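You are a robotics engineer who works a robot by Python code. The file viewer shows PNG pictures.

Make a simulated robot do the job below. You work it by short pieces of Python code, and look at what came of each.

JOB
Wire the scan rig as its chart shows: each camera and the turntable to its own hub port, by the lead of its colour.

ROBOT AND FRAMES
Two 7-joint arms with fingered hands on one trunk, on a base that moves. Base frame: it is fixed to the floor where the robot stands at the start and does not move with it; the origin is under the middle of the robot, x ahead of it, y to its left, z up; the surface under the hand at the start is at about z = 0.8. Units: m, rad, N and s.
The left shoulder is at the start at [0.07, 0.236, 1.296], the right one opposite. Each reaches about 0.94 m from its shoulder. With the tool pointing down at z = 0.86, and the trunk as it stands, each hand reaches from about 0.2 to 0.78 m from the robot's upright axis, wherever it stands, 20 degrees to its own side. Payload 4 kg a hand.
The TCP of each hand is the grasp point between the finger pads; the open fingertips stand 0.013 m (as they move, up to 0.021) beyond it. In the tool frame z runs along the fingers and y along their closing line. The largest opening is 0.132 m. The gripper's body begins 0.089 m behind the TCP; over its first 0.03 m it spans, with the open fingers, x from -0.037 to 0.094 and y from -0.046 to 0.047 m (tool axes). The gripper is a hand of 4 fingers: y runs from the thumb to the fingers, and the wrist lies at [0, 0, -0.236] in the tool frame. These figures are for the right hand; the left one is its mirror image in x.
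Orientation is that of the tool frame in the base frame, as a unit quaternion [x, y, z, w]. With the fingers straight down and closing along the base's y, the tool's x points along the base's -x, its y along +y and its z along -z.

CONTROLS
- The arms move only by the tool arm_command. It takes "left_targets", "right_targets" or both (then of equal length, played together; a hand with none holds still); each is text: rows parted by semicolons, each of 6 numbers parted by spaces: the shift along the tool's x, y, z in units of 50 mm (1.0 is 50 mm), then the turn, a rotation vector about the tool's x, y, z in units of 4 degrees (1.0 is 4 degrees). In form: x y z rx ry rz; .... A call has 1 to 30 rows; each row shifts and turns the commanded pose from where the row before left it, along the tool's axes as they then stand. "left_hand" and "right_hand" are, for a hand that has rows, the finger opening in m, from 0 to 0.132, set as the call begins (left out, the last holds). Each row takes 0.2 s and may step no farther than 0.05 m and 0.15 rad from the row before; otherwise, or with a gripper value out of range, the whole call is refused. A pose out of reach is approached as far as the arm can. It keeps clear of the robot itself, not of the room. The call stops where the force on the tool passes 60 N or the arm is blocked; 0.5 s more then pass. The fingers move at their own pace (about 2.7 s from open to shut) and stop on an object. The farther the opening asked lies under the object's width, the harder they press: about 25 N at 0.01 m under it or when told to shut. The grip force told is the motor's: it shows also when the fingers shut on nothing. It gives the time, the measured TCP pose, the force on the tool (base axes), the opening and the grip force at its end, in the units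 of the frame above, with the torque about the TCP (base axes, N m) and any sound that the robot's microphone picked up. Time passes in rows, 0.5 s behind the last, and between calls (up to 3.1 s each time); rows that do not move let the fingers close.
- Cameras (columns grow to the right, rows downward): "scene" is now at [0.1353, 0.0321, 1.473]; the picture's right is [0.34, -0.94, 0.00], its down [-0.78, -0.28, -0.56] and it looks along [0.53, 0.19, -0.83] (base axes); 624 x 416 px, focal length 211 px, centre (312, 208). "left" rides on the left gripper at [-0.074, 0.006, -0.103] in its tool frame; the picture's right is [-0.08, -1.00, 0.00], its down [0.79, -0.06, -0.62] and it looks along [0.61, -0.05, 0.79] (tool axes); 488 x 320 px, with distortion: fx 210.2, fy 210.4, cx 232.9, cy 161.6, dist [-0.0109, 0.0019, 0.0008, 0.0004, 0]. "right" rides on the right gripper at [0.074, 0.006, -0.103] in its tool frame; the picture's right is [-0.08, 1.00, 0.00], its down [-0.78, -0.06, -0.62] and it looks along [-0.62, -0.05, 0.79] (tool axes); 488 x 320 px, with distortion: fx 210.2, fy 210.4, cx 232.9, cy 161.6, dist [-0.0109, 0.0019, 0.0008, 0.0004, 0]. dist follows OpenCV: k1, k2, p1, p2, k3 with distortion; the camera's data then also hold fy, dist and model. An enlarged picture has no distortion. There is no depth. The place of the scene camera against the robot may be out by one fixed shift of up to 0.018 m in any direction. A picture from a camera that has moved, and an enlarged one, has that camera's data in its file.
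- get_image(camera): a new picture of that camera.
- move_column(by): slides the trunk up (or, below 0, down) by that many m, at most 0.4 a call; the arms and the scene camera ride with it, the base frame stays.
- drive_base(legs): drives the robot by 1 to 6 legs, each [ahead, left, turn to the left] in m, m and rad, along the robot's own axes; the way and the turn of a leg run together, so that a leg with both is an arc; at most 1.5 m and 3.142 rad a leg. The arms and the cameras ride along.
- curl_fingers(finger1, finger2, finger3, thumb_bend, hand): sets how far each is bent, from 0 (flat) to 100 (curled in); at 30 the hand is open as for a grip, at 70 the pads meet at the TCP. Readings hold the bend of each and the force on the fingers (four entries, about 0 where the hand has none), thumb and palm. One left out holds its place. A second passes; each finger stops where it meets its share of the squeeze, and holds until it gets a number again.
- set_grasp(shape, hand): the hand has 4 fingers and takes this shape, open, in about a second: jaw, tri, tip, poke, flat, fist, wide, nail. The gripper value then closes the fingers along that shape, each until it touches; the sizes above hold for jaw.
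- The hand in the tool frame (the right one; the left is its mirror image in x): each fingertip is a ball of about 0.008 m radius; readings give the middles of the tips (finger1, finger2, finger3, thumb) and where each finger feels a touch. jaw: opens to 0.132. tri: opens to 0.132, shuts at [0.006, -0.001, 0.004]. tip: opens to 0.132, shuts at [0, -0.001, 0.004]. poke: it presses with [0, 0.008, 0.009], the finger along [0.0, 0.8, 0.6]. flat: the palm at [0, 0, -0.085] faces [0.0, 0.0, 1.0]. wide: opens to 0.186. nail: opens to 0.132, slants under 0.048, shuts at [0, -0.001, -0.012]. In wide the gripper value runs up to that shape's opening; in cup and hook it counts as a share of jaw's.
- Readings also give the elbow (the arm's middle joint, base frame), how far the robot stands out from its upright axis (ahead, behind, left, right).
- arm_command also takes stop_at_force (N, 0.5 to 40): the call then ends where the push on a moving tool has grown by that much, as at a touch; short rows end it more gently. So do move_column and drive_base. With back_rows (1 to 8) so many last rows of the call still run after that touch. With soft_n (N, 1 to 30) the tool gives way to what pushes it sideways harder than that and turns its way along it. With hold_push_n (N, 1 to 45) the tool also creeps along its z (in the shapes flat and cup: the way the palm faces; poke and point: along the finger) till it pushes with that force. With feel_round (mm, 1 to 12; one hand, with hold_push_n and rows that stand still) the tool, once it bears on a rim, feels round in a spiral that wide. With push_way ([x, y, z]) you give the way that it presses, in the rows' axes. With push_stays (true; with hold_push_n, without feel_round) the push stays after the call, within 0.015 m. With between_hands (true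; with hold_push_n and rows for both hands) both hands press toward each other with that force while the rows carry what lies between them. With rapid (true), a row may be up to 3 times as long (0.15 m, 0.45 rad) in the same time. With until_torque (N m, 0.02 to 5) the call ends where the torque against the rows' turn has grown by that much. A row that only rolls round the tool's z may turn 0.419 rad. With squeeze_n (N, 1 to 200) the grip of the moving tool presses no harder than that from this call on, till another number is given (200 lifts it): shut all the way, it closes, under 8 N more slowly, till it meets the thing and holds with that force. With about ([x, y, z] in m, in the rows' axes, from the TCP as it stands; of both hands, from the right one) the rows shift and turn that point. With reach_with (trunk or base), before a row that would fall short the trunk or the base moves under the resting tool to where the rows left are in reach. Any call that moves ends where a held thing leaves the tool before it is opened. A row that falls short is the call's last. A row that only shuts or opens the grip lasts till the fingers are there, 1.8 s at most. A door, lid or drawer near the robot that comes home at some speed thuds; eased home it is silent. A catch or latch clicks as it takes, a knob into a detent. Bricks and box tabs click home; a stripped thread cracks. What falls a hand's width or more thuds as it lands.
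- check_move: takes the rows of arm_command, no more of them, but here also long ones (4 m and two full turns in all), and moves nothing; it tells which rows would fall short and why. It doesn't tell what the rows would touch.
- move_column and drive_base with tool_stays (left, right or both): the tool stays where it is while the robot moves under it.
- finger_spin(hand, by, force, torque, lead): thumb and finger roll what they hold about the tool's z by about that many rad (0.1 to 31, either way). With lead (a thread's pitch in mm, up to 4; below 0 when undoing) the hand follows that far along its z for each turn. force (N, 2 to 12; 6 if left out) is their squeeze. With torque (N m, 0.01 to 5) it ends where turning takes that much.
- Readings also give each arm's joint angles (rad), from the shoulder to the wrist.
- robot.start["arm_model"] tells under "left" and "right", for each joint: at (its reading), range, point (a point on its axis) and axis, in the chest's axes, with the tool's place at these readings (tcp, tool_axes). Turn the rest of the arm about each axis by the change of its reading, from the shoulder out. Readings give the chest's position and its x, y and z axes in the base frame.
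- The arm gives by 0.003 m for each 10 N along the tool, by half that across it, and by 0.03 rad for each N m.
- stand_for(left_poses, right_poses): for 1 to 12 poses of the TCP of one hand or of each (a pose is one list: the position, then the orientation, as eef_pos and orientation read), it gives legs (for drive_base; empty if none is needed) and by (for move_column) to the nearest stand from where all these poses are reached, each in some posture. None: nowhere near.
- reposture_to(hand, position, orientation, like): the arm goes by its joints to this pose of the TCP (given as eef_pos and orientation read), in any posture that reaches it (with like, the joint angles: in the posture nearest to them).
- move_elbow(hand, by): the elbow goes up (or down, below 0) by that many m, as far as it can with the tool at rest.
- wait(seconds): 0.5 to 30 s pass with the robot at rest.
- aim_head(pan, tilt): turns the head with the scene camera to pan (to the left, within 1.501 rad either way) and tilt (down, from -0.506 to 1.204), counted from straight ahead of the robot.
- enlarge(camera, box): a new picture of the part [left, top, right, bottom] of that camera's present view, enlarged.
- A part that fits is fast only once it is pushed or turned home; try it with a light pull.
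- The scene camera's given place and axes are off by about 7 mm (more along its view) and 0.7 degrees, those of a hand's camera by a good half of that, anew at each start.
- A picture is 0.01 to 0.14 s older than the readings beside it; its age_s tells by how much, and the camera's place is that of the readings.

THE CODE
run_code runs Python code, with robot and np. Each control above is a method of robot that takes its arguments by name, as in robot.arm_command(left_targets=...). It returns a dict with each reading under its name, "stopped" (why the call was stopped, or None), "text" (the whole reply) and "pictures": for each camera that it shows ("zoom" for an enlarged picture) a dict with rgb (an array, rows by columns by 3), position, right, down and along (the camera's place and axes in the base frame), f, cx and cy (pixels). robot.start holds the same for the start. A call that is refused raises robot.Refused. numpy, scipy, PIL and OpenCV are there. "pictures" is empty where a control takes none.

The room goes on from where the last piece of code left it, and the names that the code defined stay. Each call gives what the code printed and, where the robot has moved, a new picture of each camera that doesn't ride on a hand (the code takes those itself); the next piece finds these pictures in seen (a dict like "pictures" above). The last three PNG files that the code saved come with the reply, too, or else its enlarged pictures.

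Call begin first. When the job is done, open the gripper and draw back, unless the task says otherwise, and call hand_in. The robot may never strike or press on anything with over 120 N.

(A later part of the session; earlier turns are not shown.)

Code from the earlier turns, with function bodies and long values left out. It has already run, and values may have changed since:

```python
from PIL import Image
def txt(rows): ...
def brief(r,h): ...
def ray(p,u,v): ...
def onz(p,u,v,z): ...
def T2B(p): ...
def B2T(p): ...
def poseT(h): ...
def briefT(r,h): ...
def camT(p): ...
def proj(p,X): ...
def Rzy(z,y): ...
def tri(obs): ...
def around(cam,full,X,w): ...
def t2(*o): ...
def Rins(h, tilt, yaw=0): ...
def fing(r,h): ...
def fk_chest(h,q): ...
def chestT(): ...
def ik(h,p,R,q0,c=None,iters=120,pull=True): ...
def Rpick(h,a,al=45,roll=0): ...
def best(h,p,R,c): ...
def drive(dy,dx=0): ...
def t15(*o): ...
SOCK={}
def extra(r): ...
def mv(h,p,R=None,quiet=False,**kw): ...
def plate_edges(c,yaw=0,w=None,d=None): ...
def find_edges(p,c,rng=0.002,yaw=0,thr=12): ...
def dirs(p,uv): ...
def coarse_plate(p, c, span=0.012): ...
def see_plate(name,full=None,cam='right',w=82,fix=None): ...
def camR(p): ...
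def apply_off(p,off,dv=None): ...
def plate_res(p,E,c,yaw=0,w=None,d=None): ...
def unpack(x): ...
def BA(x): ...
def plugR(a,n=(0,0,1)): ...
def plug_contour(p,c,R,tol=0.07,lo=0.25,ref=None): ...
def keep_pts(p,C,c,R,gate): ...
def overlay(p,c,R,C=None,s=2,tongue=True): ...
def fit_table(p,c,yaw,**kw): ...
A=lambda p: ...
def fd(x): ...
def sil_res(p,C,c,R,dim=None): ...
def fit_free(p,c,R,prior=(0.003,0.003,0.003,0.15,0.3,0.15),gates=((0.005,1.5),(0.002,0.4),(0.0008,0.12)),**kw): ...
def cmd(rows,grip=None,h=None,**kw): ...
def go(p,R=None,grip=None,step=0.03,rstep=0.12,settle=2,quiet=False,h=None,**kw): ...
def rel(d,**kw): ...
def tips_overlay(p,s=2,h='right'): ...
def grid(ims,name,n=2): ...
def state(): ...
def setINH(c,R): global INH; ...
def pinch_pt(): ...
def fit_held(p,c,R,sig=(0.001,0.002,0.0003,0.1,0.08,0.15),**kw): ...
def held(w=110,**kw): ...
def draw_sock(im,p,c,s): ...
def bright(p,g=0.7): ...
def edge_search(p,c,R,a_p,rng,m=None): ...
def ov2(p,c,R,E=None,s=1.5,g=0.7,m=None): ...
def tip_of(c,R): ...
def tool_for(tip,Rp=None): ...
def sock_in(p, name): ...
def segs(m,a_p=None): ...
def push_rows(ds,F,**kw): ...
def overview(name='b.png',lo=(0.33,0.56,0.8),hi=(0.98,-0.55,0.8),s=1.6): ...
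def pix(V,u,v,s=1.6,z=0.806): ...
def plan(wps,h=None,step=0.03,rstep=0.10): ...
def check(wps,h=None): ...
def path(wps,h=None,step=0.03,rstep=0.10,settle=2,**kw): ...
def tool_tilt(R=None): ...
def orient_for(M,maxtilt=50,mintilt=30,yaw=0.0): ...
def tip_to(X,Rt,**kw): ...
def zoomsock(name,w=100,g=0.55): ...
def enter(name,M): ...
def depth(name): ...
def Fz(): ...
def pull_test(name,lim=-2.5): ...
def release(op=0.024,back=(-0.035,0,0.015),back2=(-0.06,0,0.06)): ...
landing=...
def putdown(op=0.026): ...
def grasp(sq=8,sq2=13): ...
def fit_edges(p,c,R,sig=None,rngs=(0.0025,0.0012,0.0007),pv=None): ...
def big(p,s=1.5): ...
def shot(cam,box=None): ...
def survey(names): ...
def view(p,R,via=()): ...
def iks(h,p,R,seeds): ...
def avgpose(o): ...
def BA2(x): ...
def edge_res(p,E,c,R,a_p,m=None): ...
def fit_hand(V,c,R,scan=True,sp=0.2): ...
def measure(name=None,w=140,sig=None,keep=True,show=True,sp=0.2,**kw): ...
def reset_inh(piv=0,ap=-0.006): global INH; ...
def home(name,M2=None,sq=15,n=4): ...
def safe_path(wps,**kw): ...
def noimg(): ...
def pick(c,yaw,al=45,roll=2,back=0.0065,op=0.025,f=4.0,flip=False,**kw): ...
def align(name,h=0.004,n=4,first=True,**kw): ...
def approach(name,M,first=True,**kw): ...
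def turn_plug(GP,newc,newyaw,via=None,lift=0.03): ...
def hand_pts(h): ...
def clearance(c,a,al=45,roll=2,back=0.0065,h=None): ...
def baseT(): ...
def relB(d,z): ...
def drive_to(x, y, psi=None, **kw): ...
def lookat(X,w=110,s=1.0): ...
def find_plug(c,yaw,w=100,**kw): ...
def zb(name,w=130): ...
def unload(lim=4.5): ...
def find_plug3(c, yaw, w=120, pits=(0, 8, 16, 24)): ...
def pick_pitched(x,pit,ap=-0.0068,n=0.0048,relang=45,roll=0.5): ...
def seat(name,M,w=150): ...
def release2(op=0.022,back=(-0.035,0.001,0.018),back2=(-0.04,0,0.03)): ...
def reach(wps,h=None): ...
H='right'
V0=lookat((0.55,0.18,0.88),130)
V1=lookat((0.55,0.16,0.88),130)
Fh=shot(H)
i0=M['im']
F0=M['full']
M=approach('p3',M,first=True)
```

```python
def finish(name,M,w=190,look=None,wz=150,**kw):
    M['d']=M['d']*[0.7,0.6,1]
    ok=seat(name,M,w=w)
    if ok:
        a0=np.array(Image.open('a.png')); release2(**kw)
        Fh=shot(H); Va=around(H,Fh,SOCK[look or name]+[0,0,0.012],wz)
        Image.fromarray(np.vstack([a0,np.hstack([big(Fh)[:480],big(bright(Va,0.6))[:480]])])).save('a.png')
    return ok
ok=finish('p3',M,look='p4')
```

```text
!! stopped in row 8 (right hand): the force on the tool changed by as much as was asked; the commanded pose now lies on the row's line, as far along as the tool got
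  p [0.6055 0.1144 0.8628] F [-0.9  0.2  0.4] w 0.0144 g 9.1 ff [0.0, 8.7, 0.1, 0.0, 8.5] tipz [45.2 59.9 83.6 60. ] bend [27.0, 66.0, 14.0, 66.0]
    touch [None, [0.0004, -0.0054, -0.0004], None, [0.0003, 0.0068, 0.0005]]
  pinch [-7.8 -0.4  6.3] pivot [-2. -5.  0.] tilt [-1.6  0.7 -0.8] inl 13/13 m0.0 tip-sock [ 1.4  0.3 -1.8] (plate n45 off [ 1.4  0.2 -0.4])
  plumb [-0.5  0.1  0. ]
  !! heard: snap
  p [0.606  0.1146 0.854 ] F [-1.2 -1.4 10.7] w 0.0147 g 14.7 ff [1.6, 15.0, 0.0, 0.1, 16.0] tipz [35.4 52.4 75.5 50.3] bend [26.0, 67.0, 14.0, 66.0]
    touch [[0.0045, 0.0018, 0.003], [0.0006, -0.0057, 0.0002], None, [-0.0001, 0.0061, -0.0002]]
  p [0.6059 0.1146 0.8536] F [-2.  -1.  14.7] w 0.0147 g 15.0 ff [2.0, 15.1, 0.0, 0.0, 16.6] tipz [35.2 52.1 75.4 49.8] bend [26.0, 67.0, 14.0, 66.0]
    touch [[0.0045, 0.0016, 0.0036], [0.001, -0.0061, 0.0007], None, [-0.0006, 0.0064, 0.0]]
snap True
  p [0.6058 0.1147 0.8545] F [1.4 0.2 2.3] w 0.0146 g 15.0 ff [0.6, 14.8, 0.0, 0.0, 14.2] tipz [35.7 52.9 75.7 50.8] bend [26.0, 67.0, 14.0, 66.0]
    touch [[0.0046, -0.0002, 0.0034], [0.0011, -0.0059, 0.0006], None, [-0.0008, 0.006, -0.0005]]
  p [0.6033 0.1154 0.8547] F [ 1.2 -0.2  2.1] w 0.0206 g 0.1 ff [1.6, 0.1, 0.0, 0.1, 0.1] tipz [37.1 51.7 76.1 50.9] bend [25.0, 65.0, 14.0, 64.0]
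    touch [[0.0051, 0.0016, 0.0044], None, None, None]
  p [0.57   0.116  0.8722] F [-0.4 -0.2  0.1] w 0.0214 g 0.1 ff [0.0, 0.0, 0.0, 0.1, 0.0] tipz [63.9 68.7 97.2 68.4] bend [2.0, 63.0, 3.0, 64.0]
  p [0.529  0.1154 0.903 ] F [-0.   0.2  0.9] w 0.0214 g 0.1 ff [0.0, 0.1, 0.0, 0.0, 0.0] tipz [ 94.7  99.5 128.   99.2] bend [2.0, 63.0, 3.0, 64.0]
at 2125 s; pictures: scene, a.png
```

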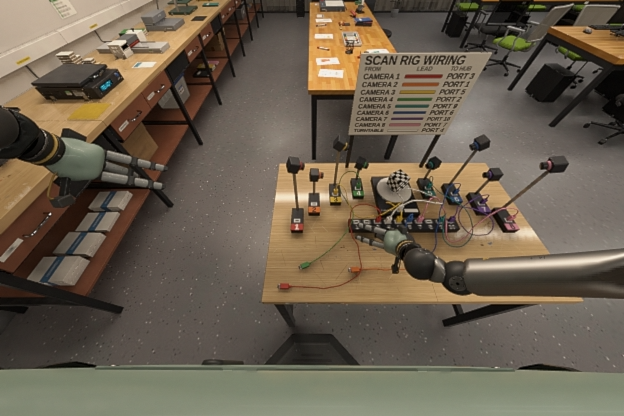

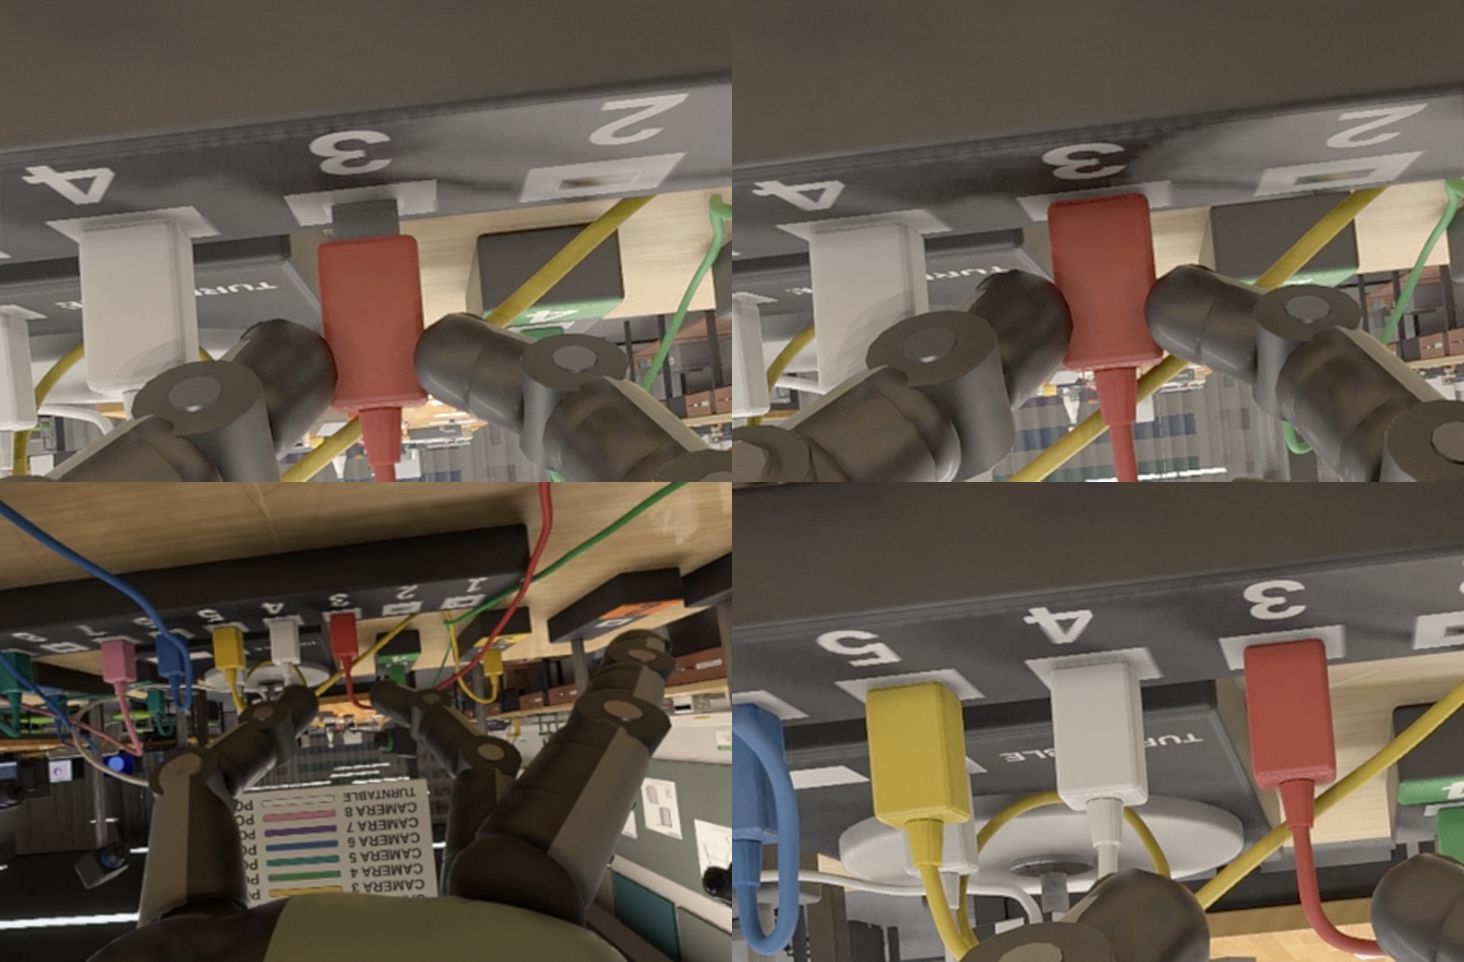

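```python
safe_path([((0.49,0.08,0.98),Rins(H,30))],step=0.012,stop_at_force=4)
safe_path([((0.48,-0.04,1.10),Rins(H,20))])
OV=overview(); noimg()
```

```text
t 2128.9 right T [0.4913 0.0812 0.9815] y [-0.003  1.     0.005] z [ 0.5    0.006 -0.866] F [ 0.  -0.6 -0.9] w 0.0214 g 0.1 stop None
   q [1.384, 1.243, -1.861, 2.243, -0.824, -0.73, 0.737] elbow [ 0.22 -0.18  1.35]
t 2130.7 right T [ 0.48   -0.041   1.1011] y [ 0.008  1.    -0.003] z [ 0.341 -0.005 -0.94 ] F [0.2 0.3 0.1] w 0.0214 g 0.0 stop None
   q [1.655, 1.497, -1.618, 2.162, -1.321, -0.192, 0.648] elbow [ 0.14 -0.2   1.39]
at 2131 s; pictures: scene, b.png, a.png
```

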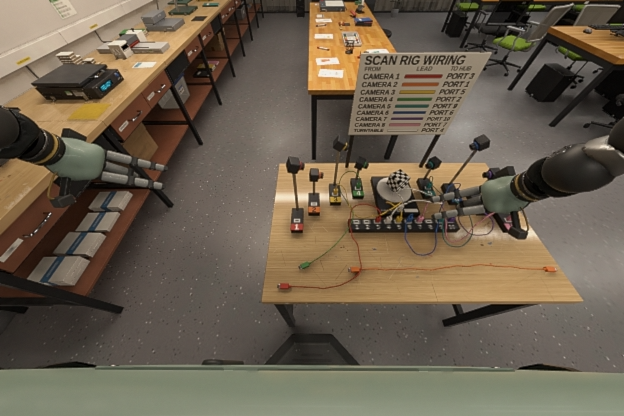

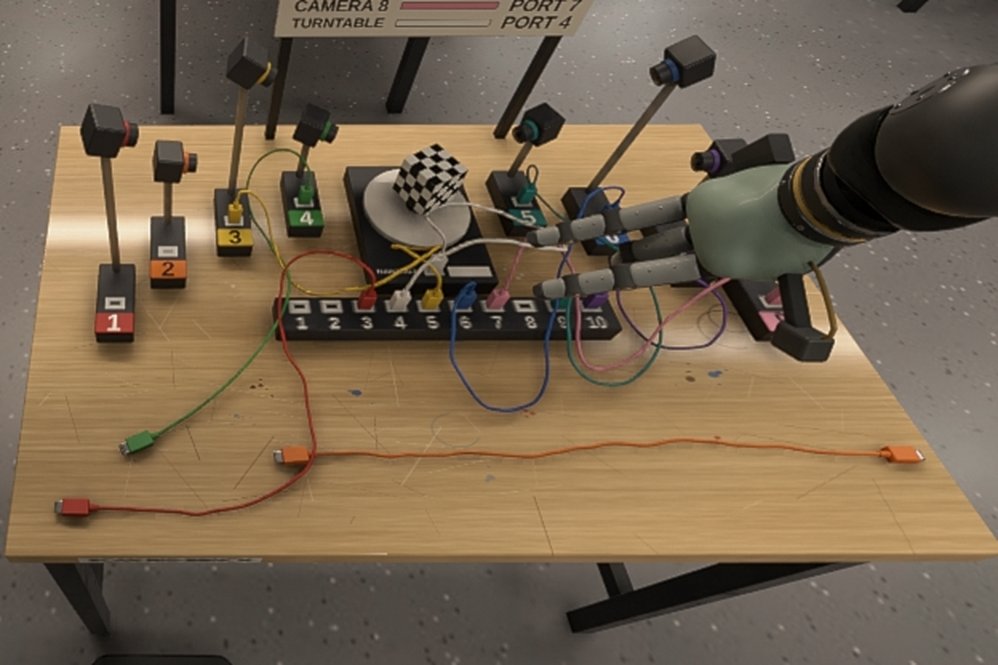

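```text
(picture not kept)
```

```python
c0=pix(OV,139,442); t0=pix(OV,122,449); yaw=np.arctan2(*(t0-c0)[1::-1]); print(c0,np.rad2deg(yaw))
a=np.array([np.cos(yaw),np.sin(yaw),0])
wps=[((0.47,0.25,1.04),Rpick(H,[0,1,0],12,0)),(np.r_[c0[:2]-0.02*a[:2],0.90],Rpick(H,a,45,1))]
print(reach(wps))
drive_to(0.01,0.36,psi=0.0)
safe_path(wps)
Fh=shot(H); c,Rp,V,K,rms=find_plug(c0,yaw,w=100); a=Rp.apply([1,0,0]); print(c,np.rad2deg(np.arctan2(a[1],a[0])),rms,len(K),clearance(c,a)); i0=ov2(V,c,Rp,K)
grid([i0,landing(Fh,c,Rp)],'a.png',1)
```

```text
[0.4364 0.4065 0.806 ] 113.05171499107786
True
base (array([0.0082, 0.3622]), 0.0020000000000000018) None [0.529, 0.288, 0.651, 0.649]
t 2138.0 right T [0.4429 0.3876 0.9002] y [0.92  0.391 0.019] z [-0.264  0.657 -0.706] F [-0.2  0.3  0.1] w 0.0214 g 0.0 stop None
   q [1.22, 0.524, -1.866, 1.545, -0.635, 0.356, 2.176] elbow [ 0.37 -0.02  1.27]
[0.44   0.4043 0.806 ] 113.92183839527816 0.09173741908462263 25 (np.float64(0.0225), 'idle', 'c1')
at 2138 s; pictures: scene, a.png
```

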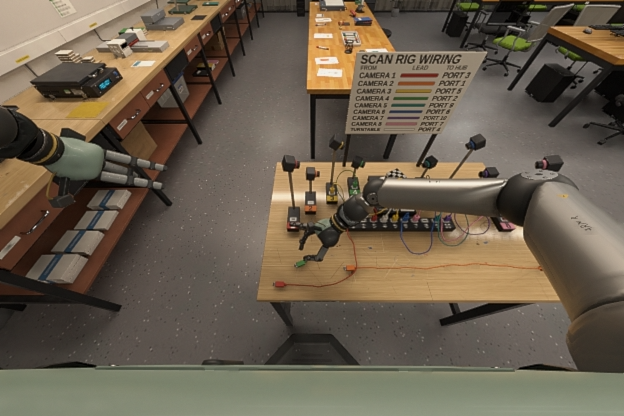

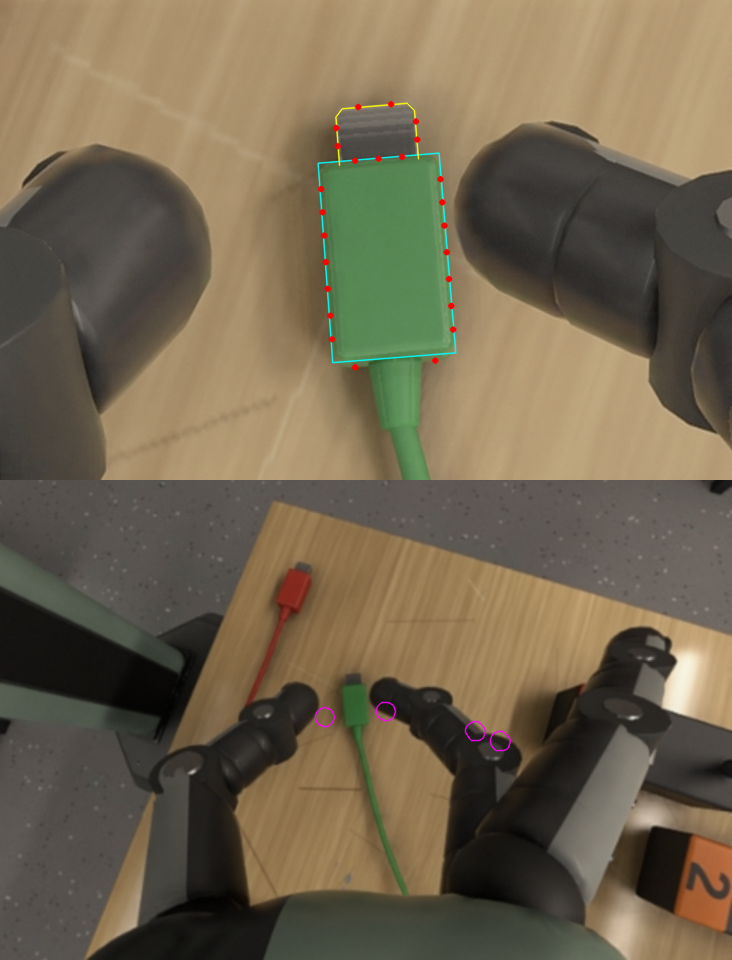

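```python
print(state())
```

```text
  p [0.4429 0.3876 0.9002] F [-0.2  0.3  0.1] w 0.0214 g 0.0 ff [0.1, 0.0, 0.1, 0.1, 0.0] tipz [126.4  96.5  90.9  96. ] bend [1.0, 63.0, 3.0, 64.0]
None
at 2138 s; pictures: none, as the robot has not moved
```

```python
c=np.array([0.440,0.4043,0.806])
GP=pick(c,np.deg2rad(113.9),al=45,roll=1.0,op=0.024,f=4.5); M=grasp()
OV=overview()
grid([M['im'],big(M['full'])],'b.png',2)
```

```text
plug [0.4401 0.4043 0.806 ] yaw 113.9
  !! stopped in row 8 (right hand): the force on the tool changed by as much as was asked; the commanded pose now lies on the row's line, as far along as the tool got
  p [0.4428 0.3937 0.8139] F [-0.4 -0.5  0.6] w 0.0235 g 0.1 ff [0.0, 0.0, 0.0, 0.0, 0.2] tipz [39.8  9.8  7.8 11.3] bend [1.0, 63.0, 1.0, 62.0]
  pinch before closing [-7.6  0.2  4.4] rms 0.06
  p [0.4439 0.3936 0.8159] F [ 0.7 -0.3  3.8] w 0.0156 g 8.1 ff [0.0, 6.8, 3.6, 0.1, 6.8] tipz [33.6 12.7  5.5 11.9] bend [19.0, 67.0, 9.0, 65.0]
    touch [None, [-0.0003, -0.0049, 0.0004], [-0.0043, -0.0004, 0.0045], [0.0003, 0.0062, -0.0006]]
  p [0.4437 0.3941 0.8349] F [ 0.3 -0.2  0.6] w 0.0152 g 6.1 ff [0.1, 4.9, 0.0, 0.1, 4.9] tipz [50.1 31.2 17.5 31.7] bend [24.0, 66.0, 25.0, 65.0]
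    touch [None, [0.0006, -0.0056, -0.0005], None, [0.0003, 0.0067, 0.0009]]
  pinch [-7.6 -1.4  6.1] pivot [0. 3. 5.] tilt [ 48.8 -77.8 -45.9] inl 15/19 m2.3
  rel. table [0.  3.2 4.8]
at 2149 s; pictures: scene, b.png
```

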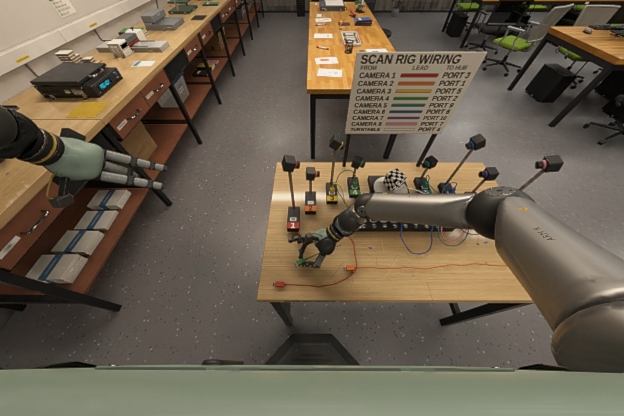

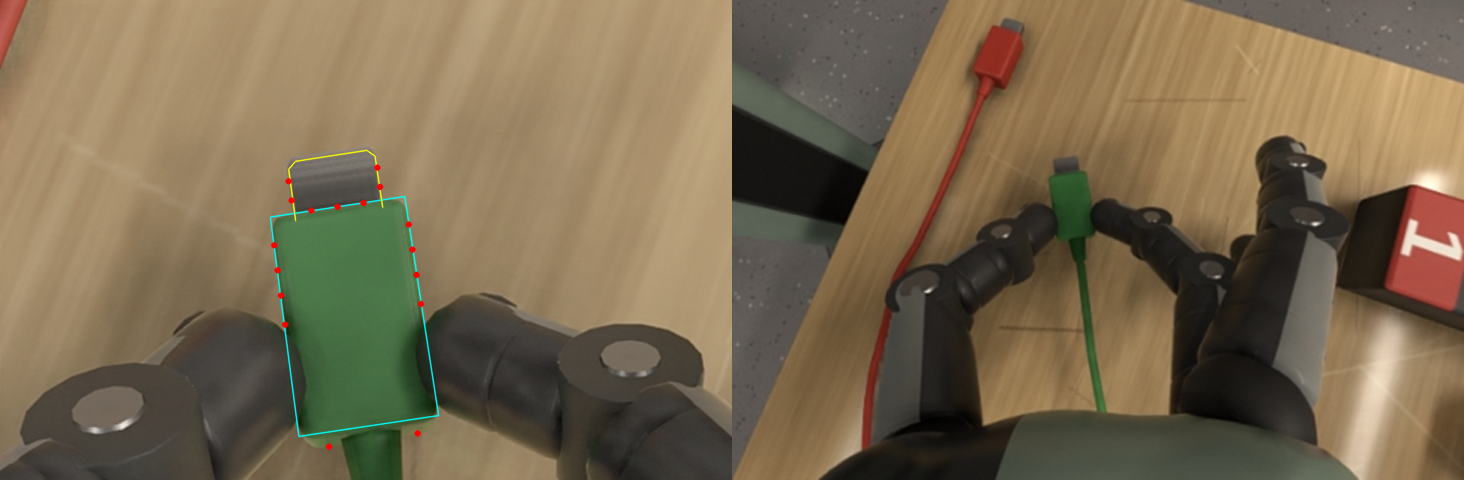

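```python
p,R=poseT(H)
a=np.array([np.cos(np.deg2rad(100)),np.sin(np.deg2rad(100)),0])
safe_path([(p+[0,-0.005,0.04],R),(np.array([0.45,0.34,0.93]),Rpick(H,a,15,0))],step=0.015,rstep=0.08,stop_at_force=5); state()
V=lookat(np.array([0.55,0.25,0.82]),170)
grid([big(V),big(shot(H))],'a.png',2)
```

```text
t 2154.6 right T [0.4516 0.3413 0.9293] y [ 0.985  0.17  -0.004] z [-0.047  0.249 -0.967] F [-1.   0.6 -0.6] w 0.0148 g 6.1 stop None
   q [1.407, 0.454, -1.847, 1.805, -1.025, -0.119, 2.697] elbow [0.4  0.   1.32]
  p [0.4516 0.3413 0.9293] F [-1.   0.6 -0.6] w 0.0148 g 6.1 ff [0.0, 4.7, 0.0, 0.0, 4.7] tipz [130.1 123.9 119.8 125.9] bend [25.0, 66.0, 25.0, 65.0]
    touch [None, [-0.0002, -0.0047, 0.0003], None, [0.0007, 0.0072, 0.0011]]
at 2155 s; pictures: scene, a.png
```

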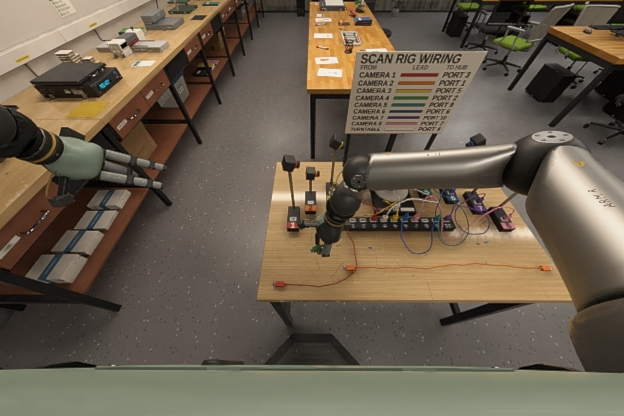

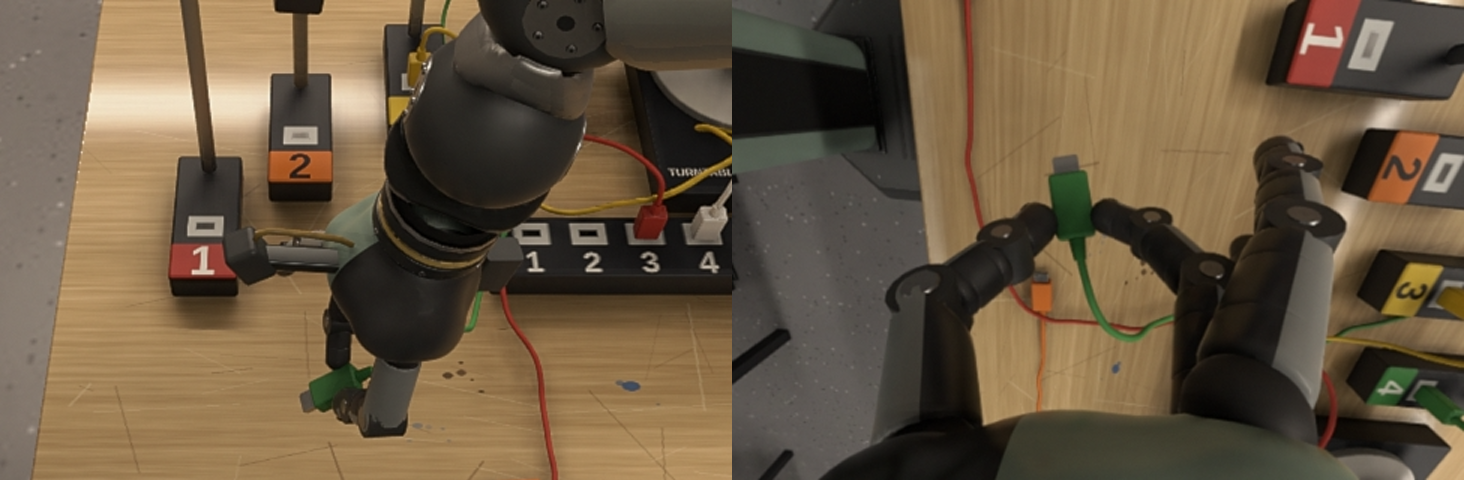

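```python
safe_path([(np.array([0.46,0.24,0.93]),Rins(H,0,-30)),(np.array([0.48,0.15,0.92]),Rins(H,25,0))],step=0.015,rstep=0.08,stop_at_force=5); state()
V=lookat(np.array([0.57,0.2,0.82]),150)
grid([big(V),big(shot(H))],'a.png',2)
```

```text
t 2163.1 right T [0.478  0.1494 0.9196] y [0.003 1.    0.009] z [ 0.426  0.007 -0.905] F [ 0.7 -0.2  0. ] w 0.014 g 5.8 stop None
   q [1.511, 0.819, -2.171, 2.128, -0.808, -0.764, 1.112] elbow [ 0.33 -0.11  1.35]
  p [0.478  0.1494 0.9196] F [ 0.7 -0.2  0. ] w 0.014 g 5.8 ff [0.1, 5.2, 0.0, 0.0, 5.2] tipz [107.6 114.7 126.4 116.4] bend [26.0, 66.0, 27.0, 65.0]
    touch [None, [-0.001, -0.005, -0.0004], None, [0.0008, 0.0063, 0.001]]
at 2163 s; pictures: scene, a.png
```

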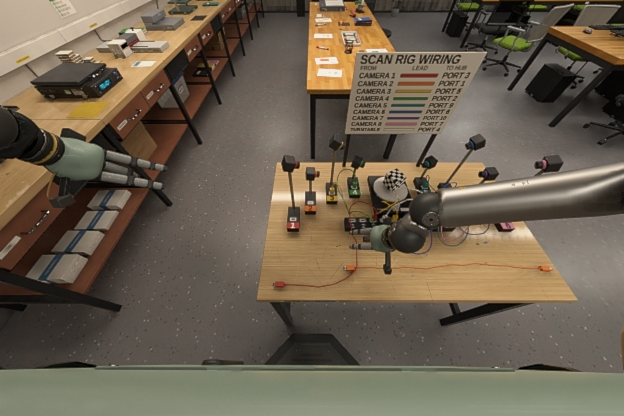

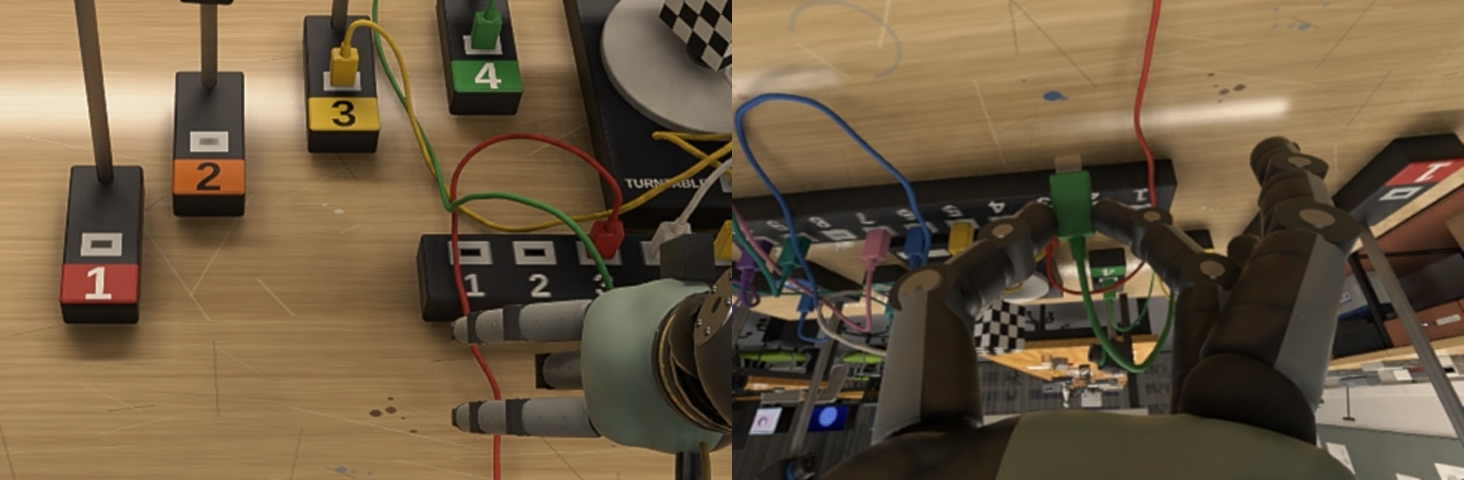

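```python
safe_path([(np.array([0.54,0.157,0.91]),Rins(H,44,0)),(np.array([0.59,0.157,0.90]),Rins(H,46,0))],step=0.012,rstep=0.08,stop_at_force=4); state()
M=measure('p2',sp=0.1)
V=lookat(np.array([0.62,0.2,0.83]),110)
grid([big(V),big(shot(H)),M['im']],'a.png',2)
```

```text
t 2168.4 right T [0.5904 0.1577 0.8998] y [-0.007  1.    -0.004] z [ 0.717  0.002 -0.697] F [-0.2 -0.3  0.3] w 0.014 g 6.1 stop None
   q [1.297, 0.789, -2.154, 1.873, -0.091, -0.972, 0.469] elbow [ 0.33 -0.1   1.3 ]
  p [0.5904 0.1577 0.8998] F [-0.2 -0.3  0.3] w 0.014 g 6.1 ff [0.1, 5.1, 0.0, 0.0, 5.0] tipz [ 80.8  95.7 112.7  97.6] bend [26.0, 66.0, 27.0, 65.0]
    touch [None, [0.0, -0.0053, -0.0001], None, [0.0005, 0.0063, 0.0009]]
  pinch [-7.  -1.   6.1] pivot [-0. -3.  3.] tilt [ 0.3 -2.3  3.3] inl 17/19 m3.2 tip-sock [-14.3  -1.2  35.1] (plate n0 off [0. 0. 0.])
at 2168 s; pictures: scene, a.png
```

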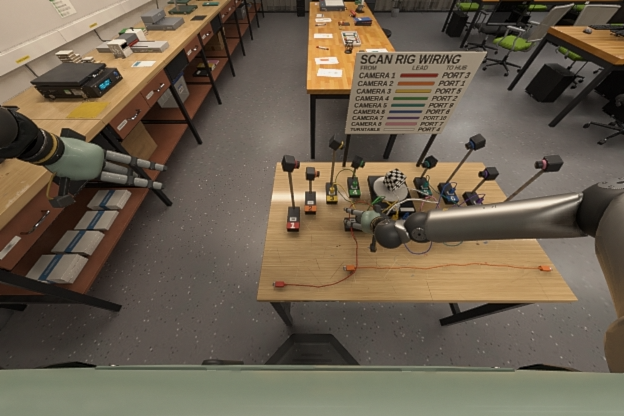

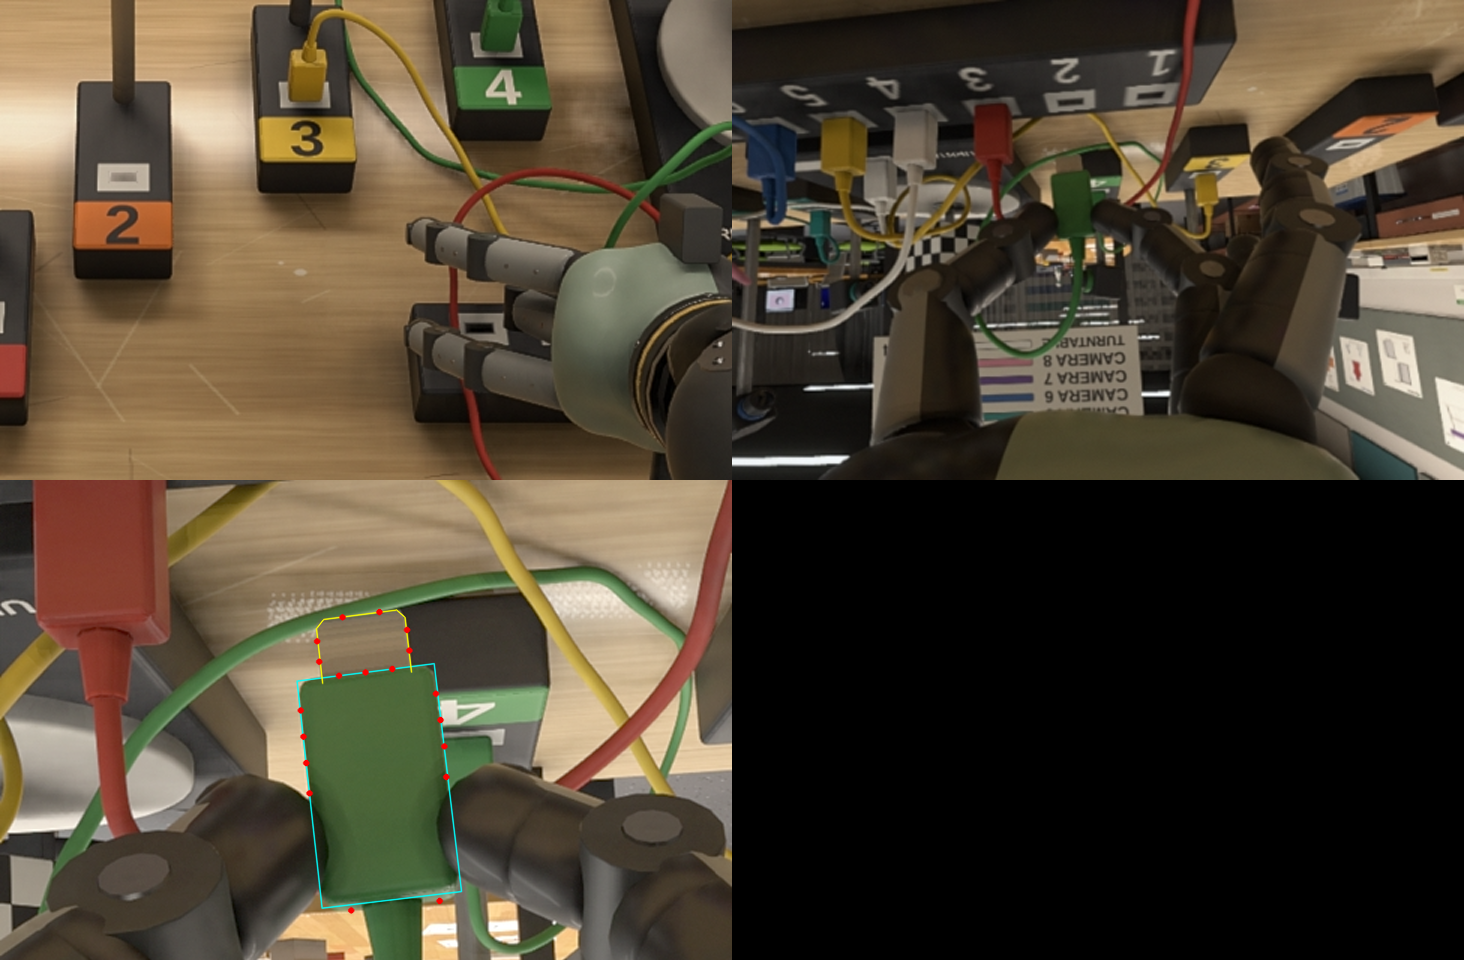

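```python
M=approach('p2',M,first=True)
V=lookat(np.array([0.62,0.16,0.84]),90)
grid([big(V),big(shot(H)),M['im']],'a.png',2)
```

```text
p [0.6034 0.158  0.8769] F [ 0.6  0.4 -0.5] w 0.0141 g 5.4 ff [0.0, 4.7, 0.1, 0.0, 4.7] tipz [62.3 73.  95.3 73.6] bend [26.0, 66.0, 27.0, 65.0]
    touch [None, [-0.0003, -0.0066, -0.0006], None, [-0.0003, 0.0078, 0.0012]]
  pinch [-7.  -0.5  6.3] pivot [ 2. -3.  6.] tilt [2.8 0.1 2.6] inl 15/19 m3.0 tip-sock [-0.7 -0.6 13.2] (plate n52 off [ 1.   0.5 -0.7])
  pinch [-7.  -0.3  6.3] pivot [ 3. -3.  7.] tilt [3.6 0.7 1. ] inl 18/19 m26.8 tip-sock [ 0.2 -0.9  3.5] (plate n52 off [ 1.6  0.4 -0.4])
  pinch [-6.9 -0.7  6. ] pivot [ 2. -3.  6.] tilt [ 3.3 -0.5 -0.8] inl 18/19 m27.3 tip-sock [-0.7  0.4  4.1] (plate n52 off [ 2.7 -1.2  0.4])
  tool tilt 47.6
at 2173 s; pictures: scene, a.png
```

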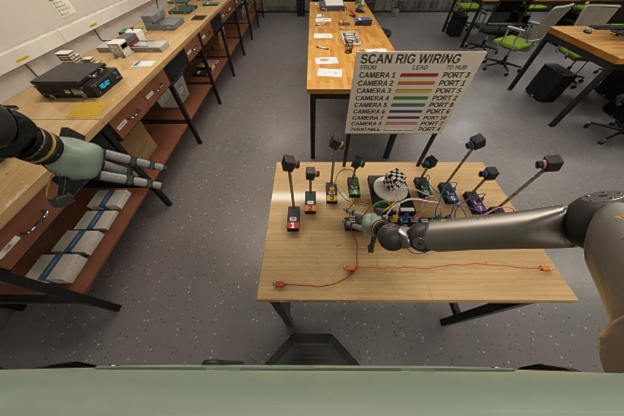

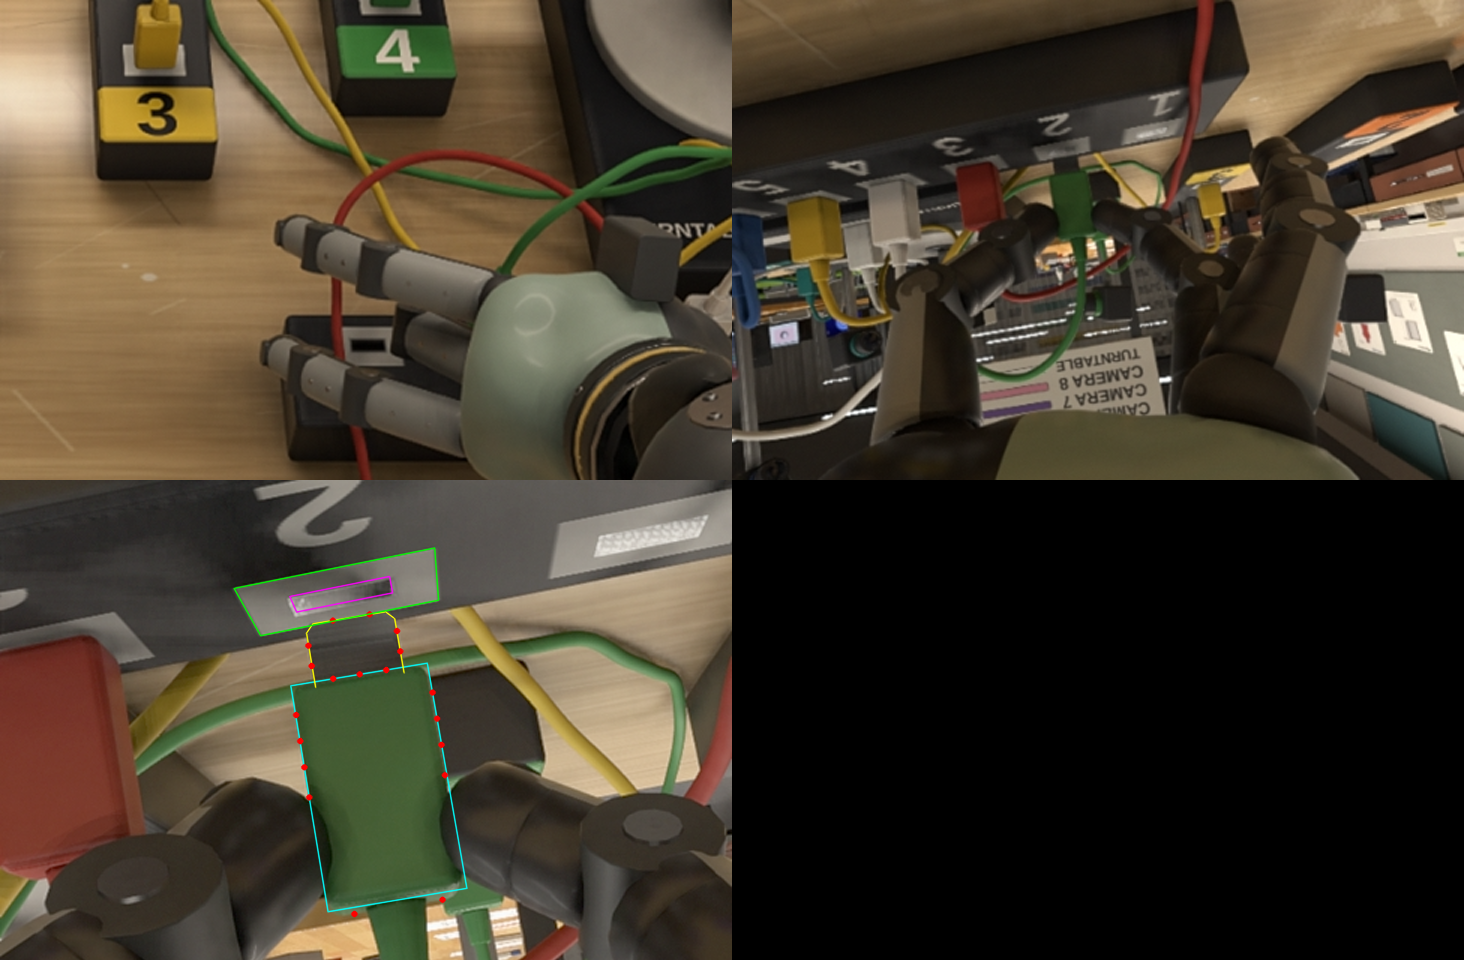

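```python
ok=finish('p2',M)
```

```text
!! stopped in row 7 (right hand): the force on the tool changed by as much as was asked; the commanded pose now lies on the row's line, as far along as the tool got
  p [0.6046 0.1574 0.8635] F [-0.9  0.6 -0.5] w 0.0146 g 7.8 ff [0.0, 6.9, 0.1, 0.0, 6.9] tipz [54.  61.3 86.5 59. ] bend [26.0, 67.0, 27.0, 65.0]
    touch [None, [-0.0008, -0.0059, 0.0004], None, [-0.0002, 0.0061, 0.0013]]
  pinch [-6.8 -1.2  5.9] pivot [ 0. -3.  3.] tilt [ 1.3 -0.2 -4.1] inl 13/13 m0.0 tip-sock [ 0.1  1.5 -0.5] (plate n45 off [ 0.9  1.1 -0.2])
NOT ENTERED
at 2175 s; pictures: scene, a.png
```

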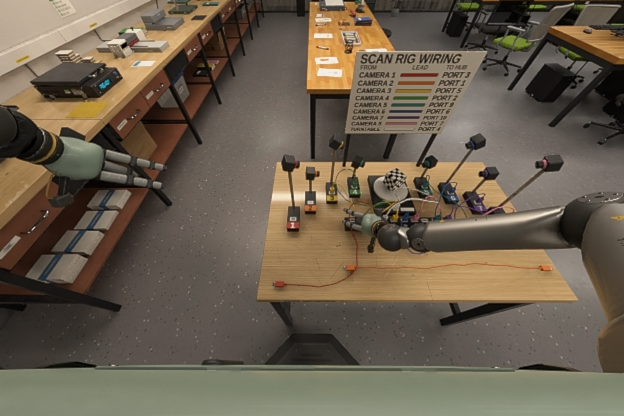

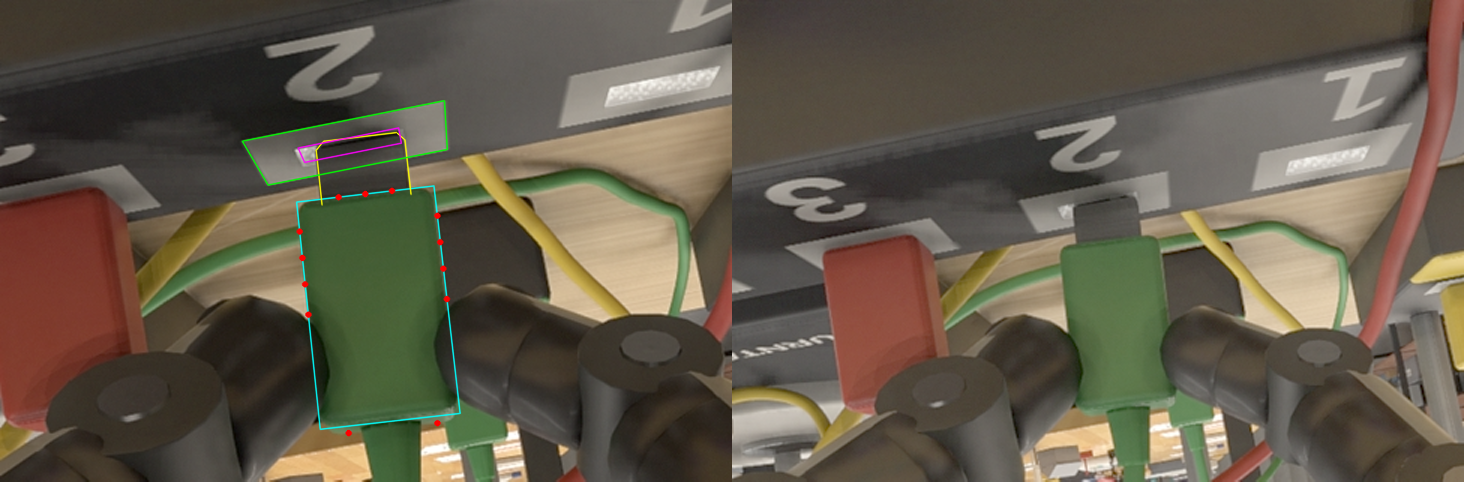

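```python
rel([0,0,0.006],step=0.002,settle=1,quiet=True); state()
M=align('p2',first=True,h=0.003); state()
p,R=poseT(H); print(R.as_matrix().round(3))
grid([big(shot(H)),M['im']],'a.png',2)
```

```text
p [0.6053 0.1582 0.8687] F [ 0.1  0.4 -0.4] w 0.0147 g 5.4 ff [0.0, 5.0, 0.0, 0.0, 5.0] tipz [58.2 66.5 91.5 64.2] bend [26.0, 66.0, 26.0, 65.0]
    touch [None, [-0.0002, -0.0058, 0.0], None, [0.0, 0.007, 0.001]]
  pinch [-6.9 -1.2  6. ] pivot [ 2. -3.  3.] tilt [ 2.5 -0.7 -3.5] inl 18/19 m2.7 tip-sock [-0.9  2.1  4.4] (plate n52 off [ 2.2  0.7 -0.1])
  pinch [-6.9 -1.2  6.2] pivot [ 1. -3.  3.] tilt [ 2.8  0.3 -0.1] inl 18/19 m27.8 tip-sock [ 0.9 -0.1  3.3] (plate n52 off [ 1.7  0.3 -0.3])
  tool tilt 48.3
  p [0.6057 0.1576 0.8674] F [-0.7 -0.7  0.8] w 0.0147 g 5.9 ff [0.0, 5.0, 0.0, 0.1, 5.1] tipz [52.  64.4 85.9 63.9] bend [26.0, 66.0, 26.0, 65.0]
    touch [None, [-0.0003, -0.0061, 0.0006], None, [0.0005, 0.0066, 0.0015]]
[[-0.666  0.008  0.746]
 [ 0.051  0.998  0.035]
 [-0.744  0.061 -0.665]]
at 2178 s; pictures: scene, a.png
```

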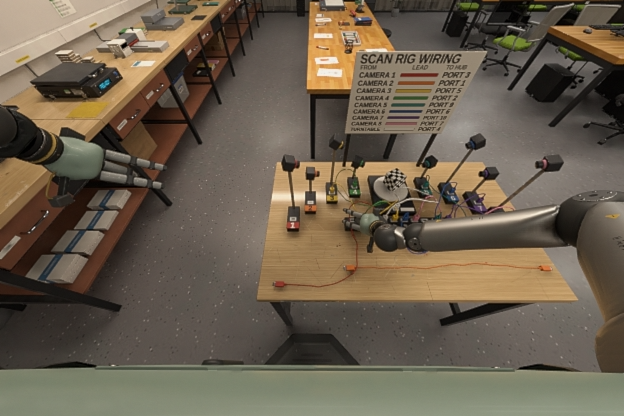

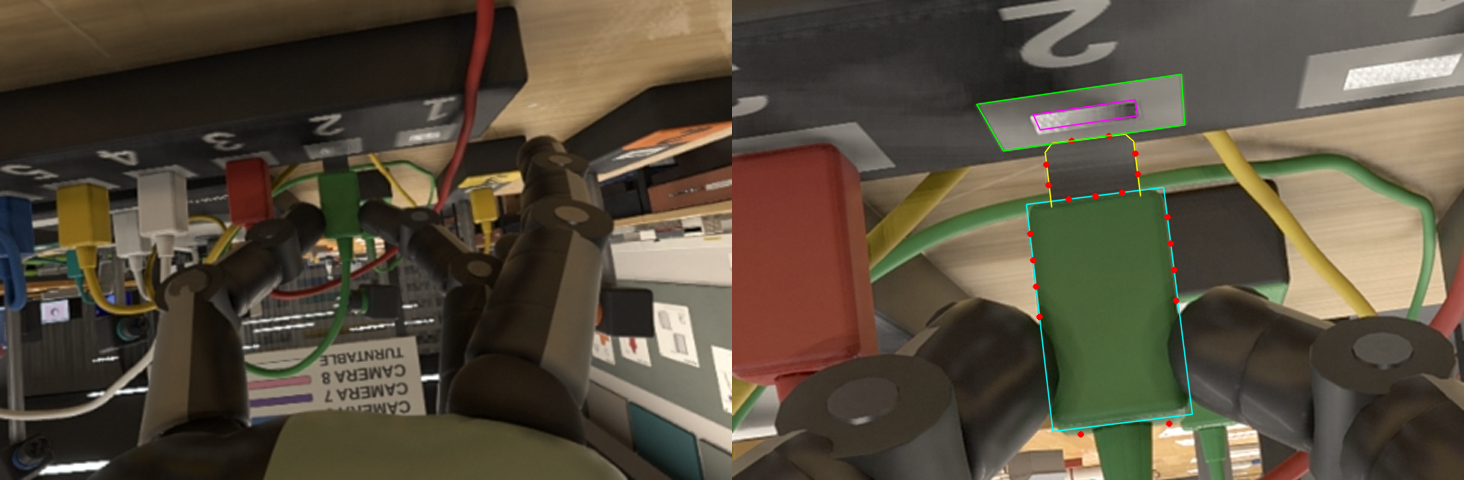

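```python
ok=finish('p2',M)
```

```text
!! stopped in row 8 (right hand): the force on the tool changed by as much as was asked; the commanded pose now lies on the row's line, as far along as the tool got
  p [0.6045 0.157  0.8622] F [-0.1 -0.2 -0.2] w 0.0146 g 8.6 ff [0.0, 7.4, 0.0, 0.0, 7.5] tipz [47.4 59.2 81.1 58.7] bend [26.0, 67.0, 27.0, 65.0]
    touch [None, [-0.0012, -0.0062, 0.0007], None, [0.0003, 0.0067, -0.0008]]
  pinch [-6.6 -1.3  6. ] pivot [ 0. -3.  3.] tilt [ 1.6  0.1 -0.5] inl 12/13 m0.0 tip-sock [-0.2 -0.1 -1.6] (plate n45 off [ 1.4  0.  -0.3])
  plumb [0.4 0.4 0. ]
  p [0.6056 0.1579 0.8573] F [-2.4 -0.4 11.5] w 0.0156 g 14.7 ff [0.1, 14.9, 0.0, 0.0, 15.9] tipz [41.5 54.4 76.7 54.4] bend [26.0, 67.0, 26.0, 65.0]
    touch [None, [-0.0005, -0.0056, -0.0003], None, [0.0001, 0.0079, 0.0011]]
  !! heard: snap
  p [0.6062 0.1573 0.8535] F [-1.9 -2.  14.5] w 0.0156 g 15.3 ff [0.0, 14.3, 0.0, 0.0, 16.6] tipz [37.7 50.6 73.1 50.6] bend [26.0, 67.0, 26.0, 65.0]
    touch [None, [-0.0001, -0.0046, -0.0004], None, [0.0, 0.0079, 0.0011]]
  p [0.6062 0.1574 0.8534] F [-1.2 -2.5 13.8] w 0.0156 g 15.5 ff [0.0, 14.6, 0.1, 0.0, 16.6] tipz [37.6 50.8 73.  50.5] bend [26.0, 67.0, 26.0, 65.0]
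    touch [None, [0.0011, -0.0041, -0.0004], None, [0.0, 0.0077, 0.0011]]
snap True
  p [0.6057 0.1575 0.854 ] F [ 0.5 -0.   3.3] w 0.0151 g 15.2 ff [0.0, 13.9, 0.0, 0.0, 13.9] tipz [38.1 51.4 73.3 50.4] bend [26.0, 67.0, 26.0, 65.0]
    touch [None, [0.0003, -0.005, -0.0009], None, [-0.0002, 0.006, -0.0002]]
  p [0.6057 0.1573 0.8539] F [-0.9  0.6  0.4] w 0.0218 g 0.0 ff [0.0, 0.1, 0.0, 0.0, 0.0] tipz [50.6 51.8 84.9 49.2] bend [2.0, 63.0, 2.0, 64.0]
  p [0.57   0.158  0.8694] F [ 0.1 -0.7  0.3] w 0.0218 g 0.1 ff [0.0, 0.0, 0.0, 0.0, 0.1] tipz [ 66.3  67.3 100.6  64.6] bend [2.0, 63.0, 2.0, 64.0]
  p [0.5301 0.1573 0.9002] F [ 0.7 -0.3 -0.6] w 0.0218 g 0.0 ff [0.0, 0.0, 0.0, 0.0, 0.0] tipz [ 97.1  98.1 131.4  95.4] bend [2.0, 63.0, 2.0, 64.0]
at 2197 s; pictures: scene, a.png
```

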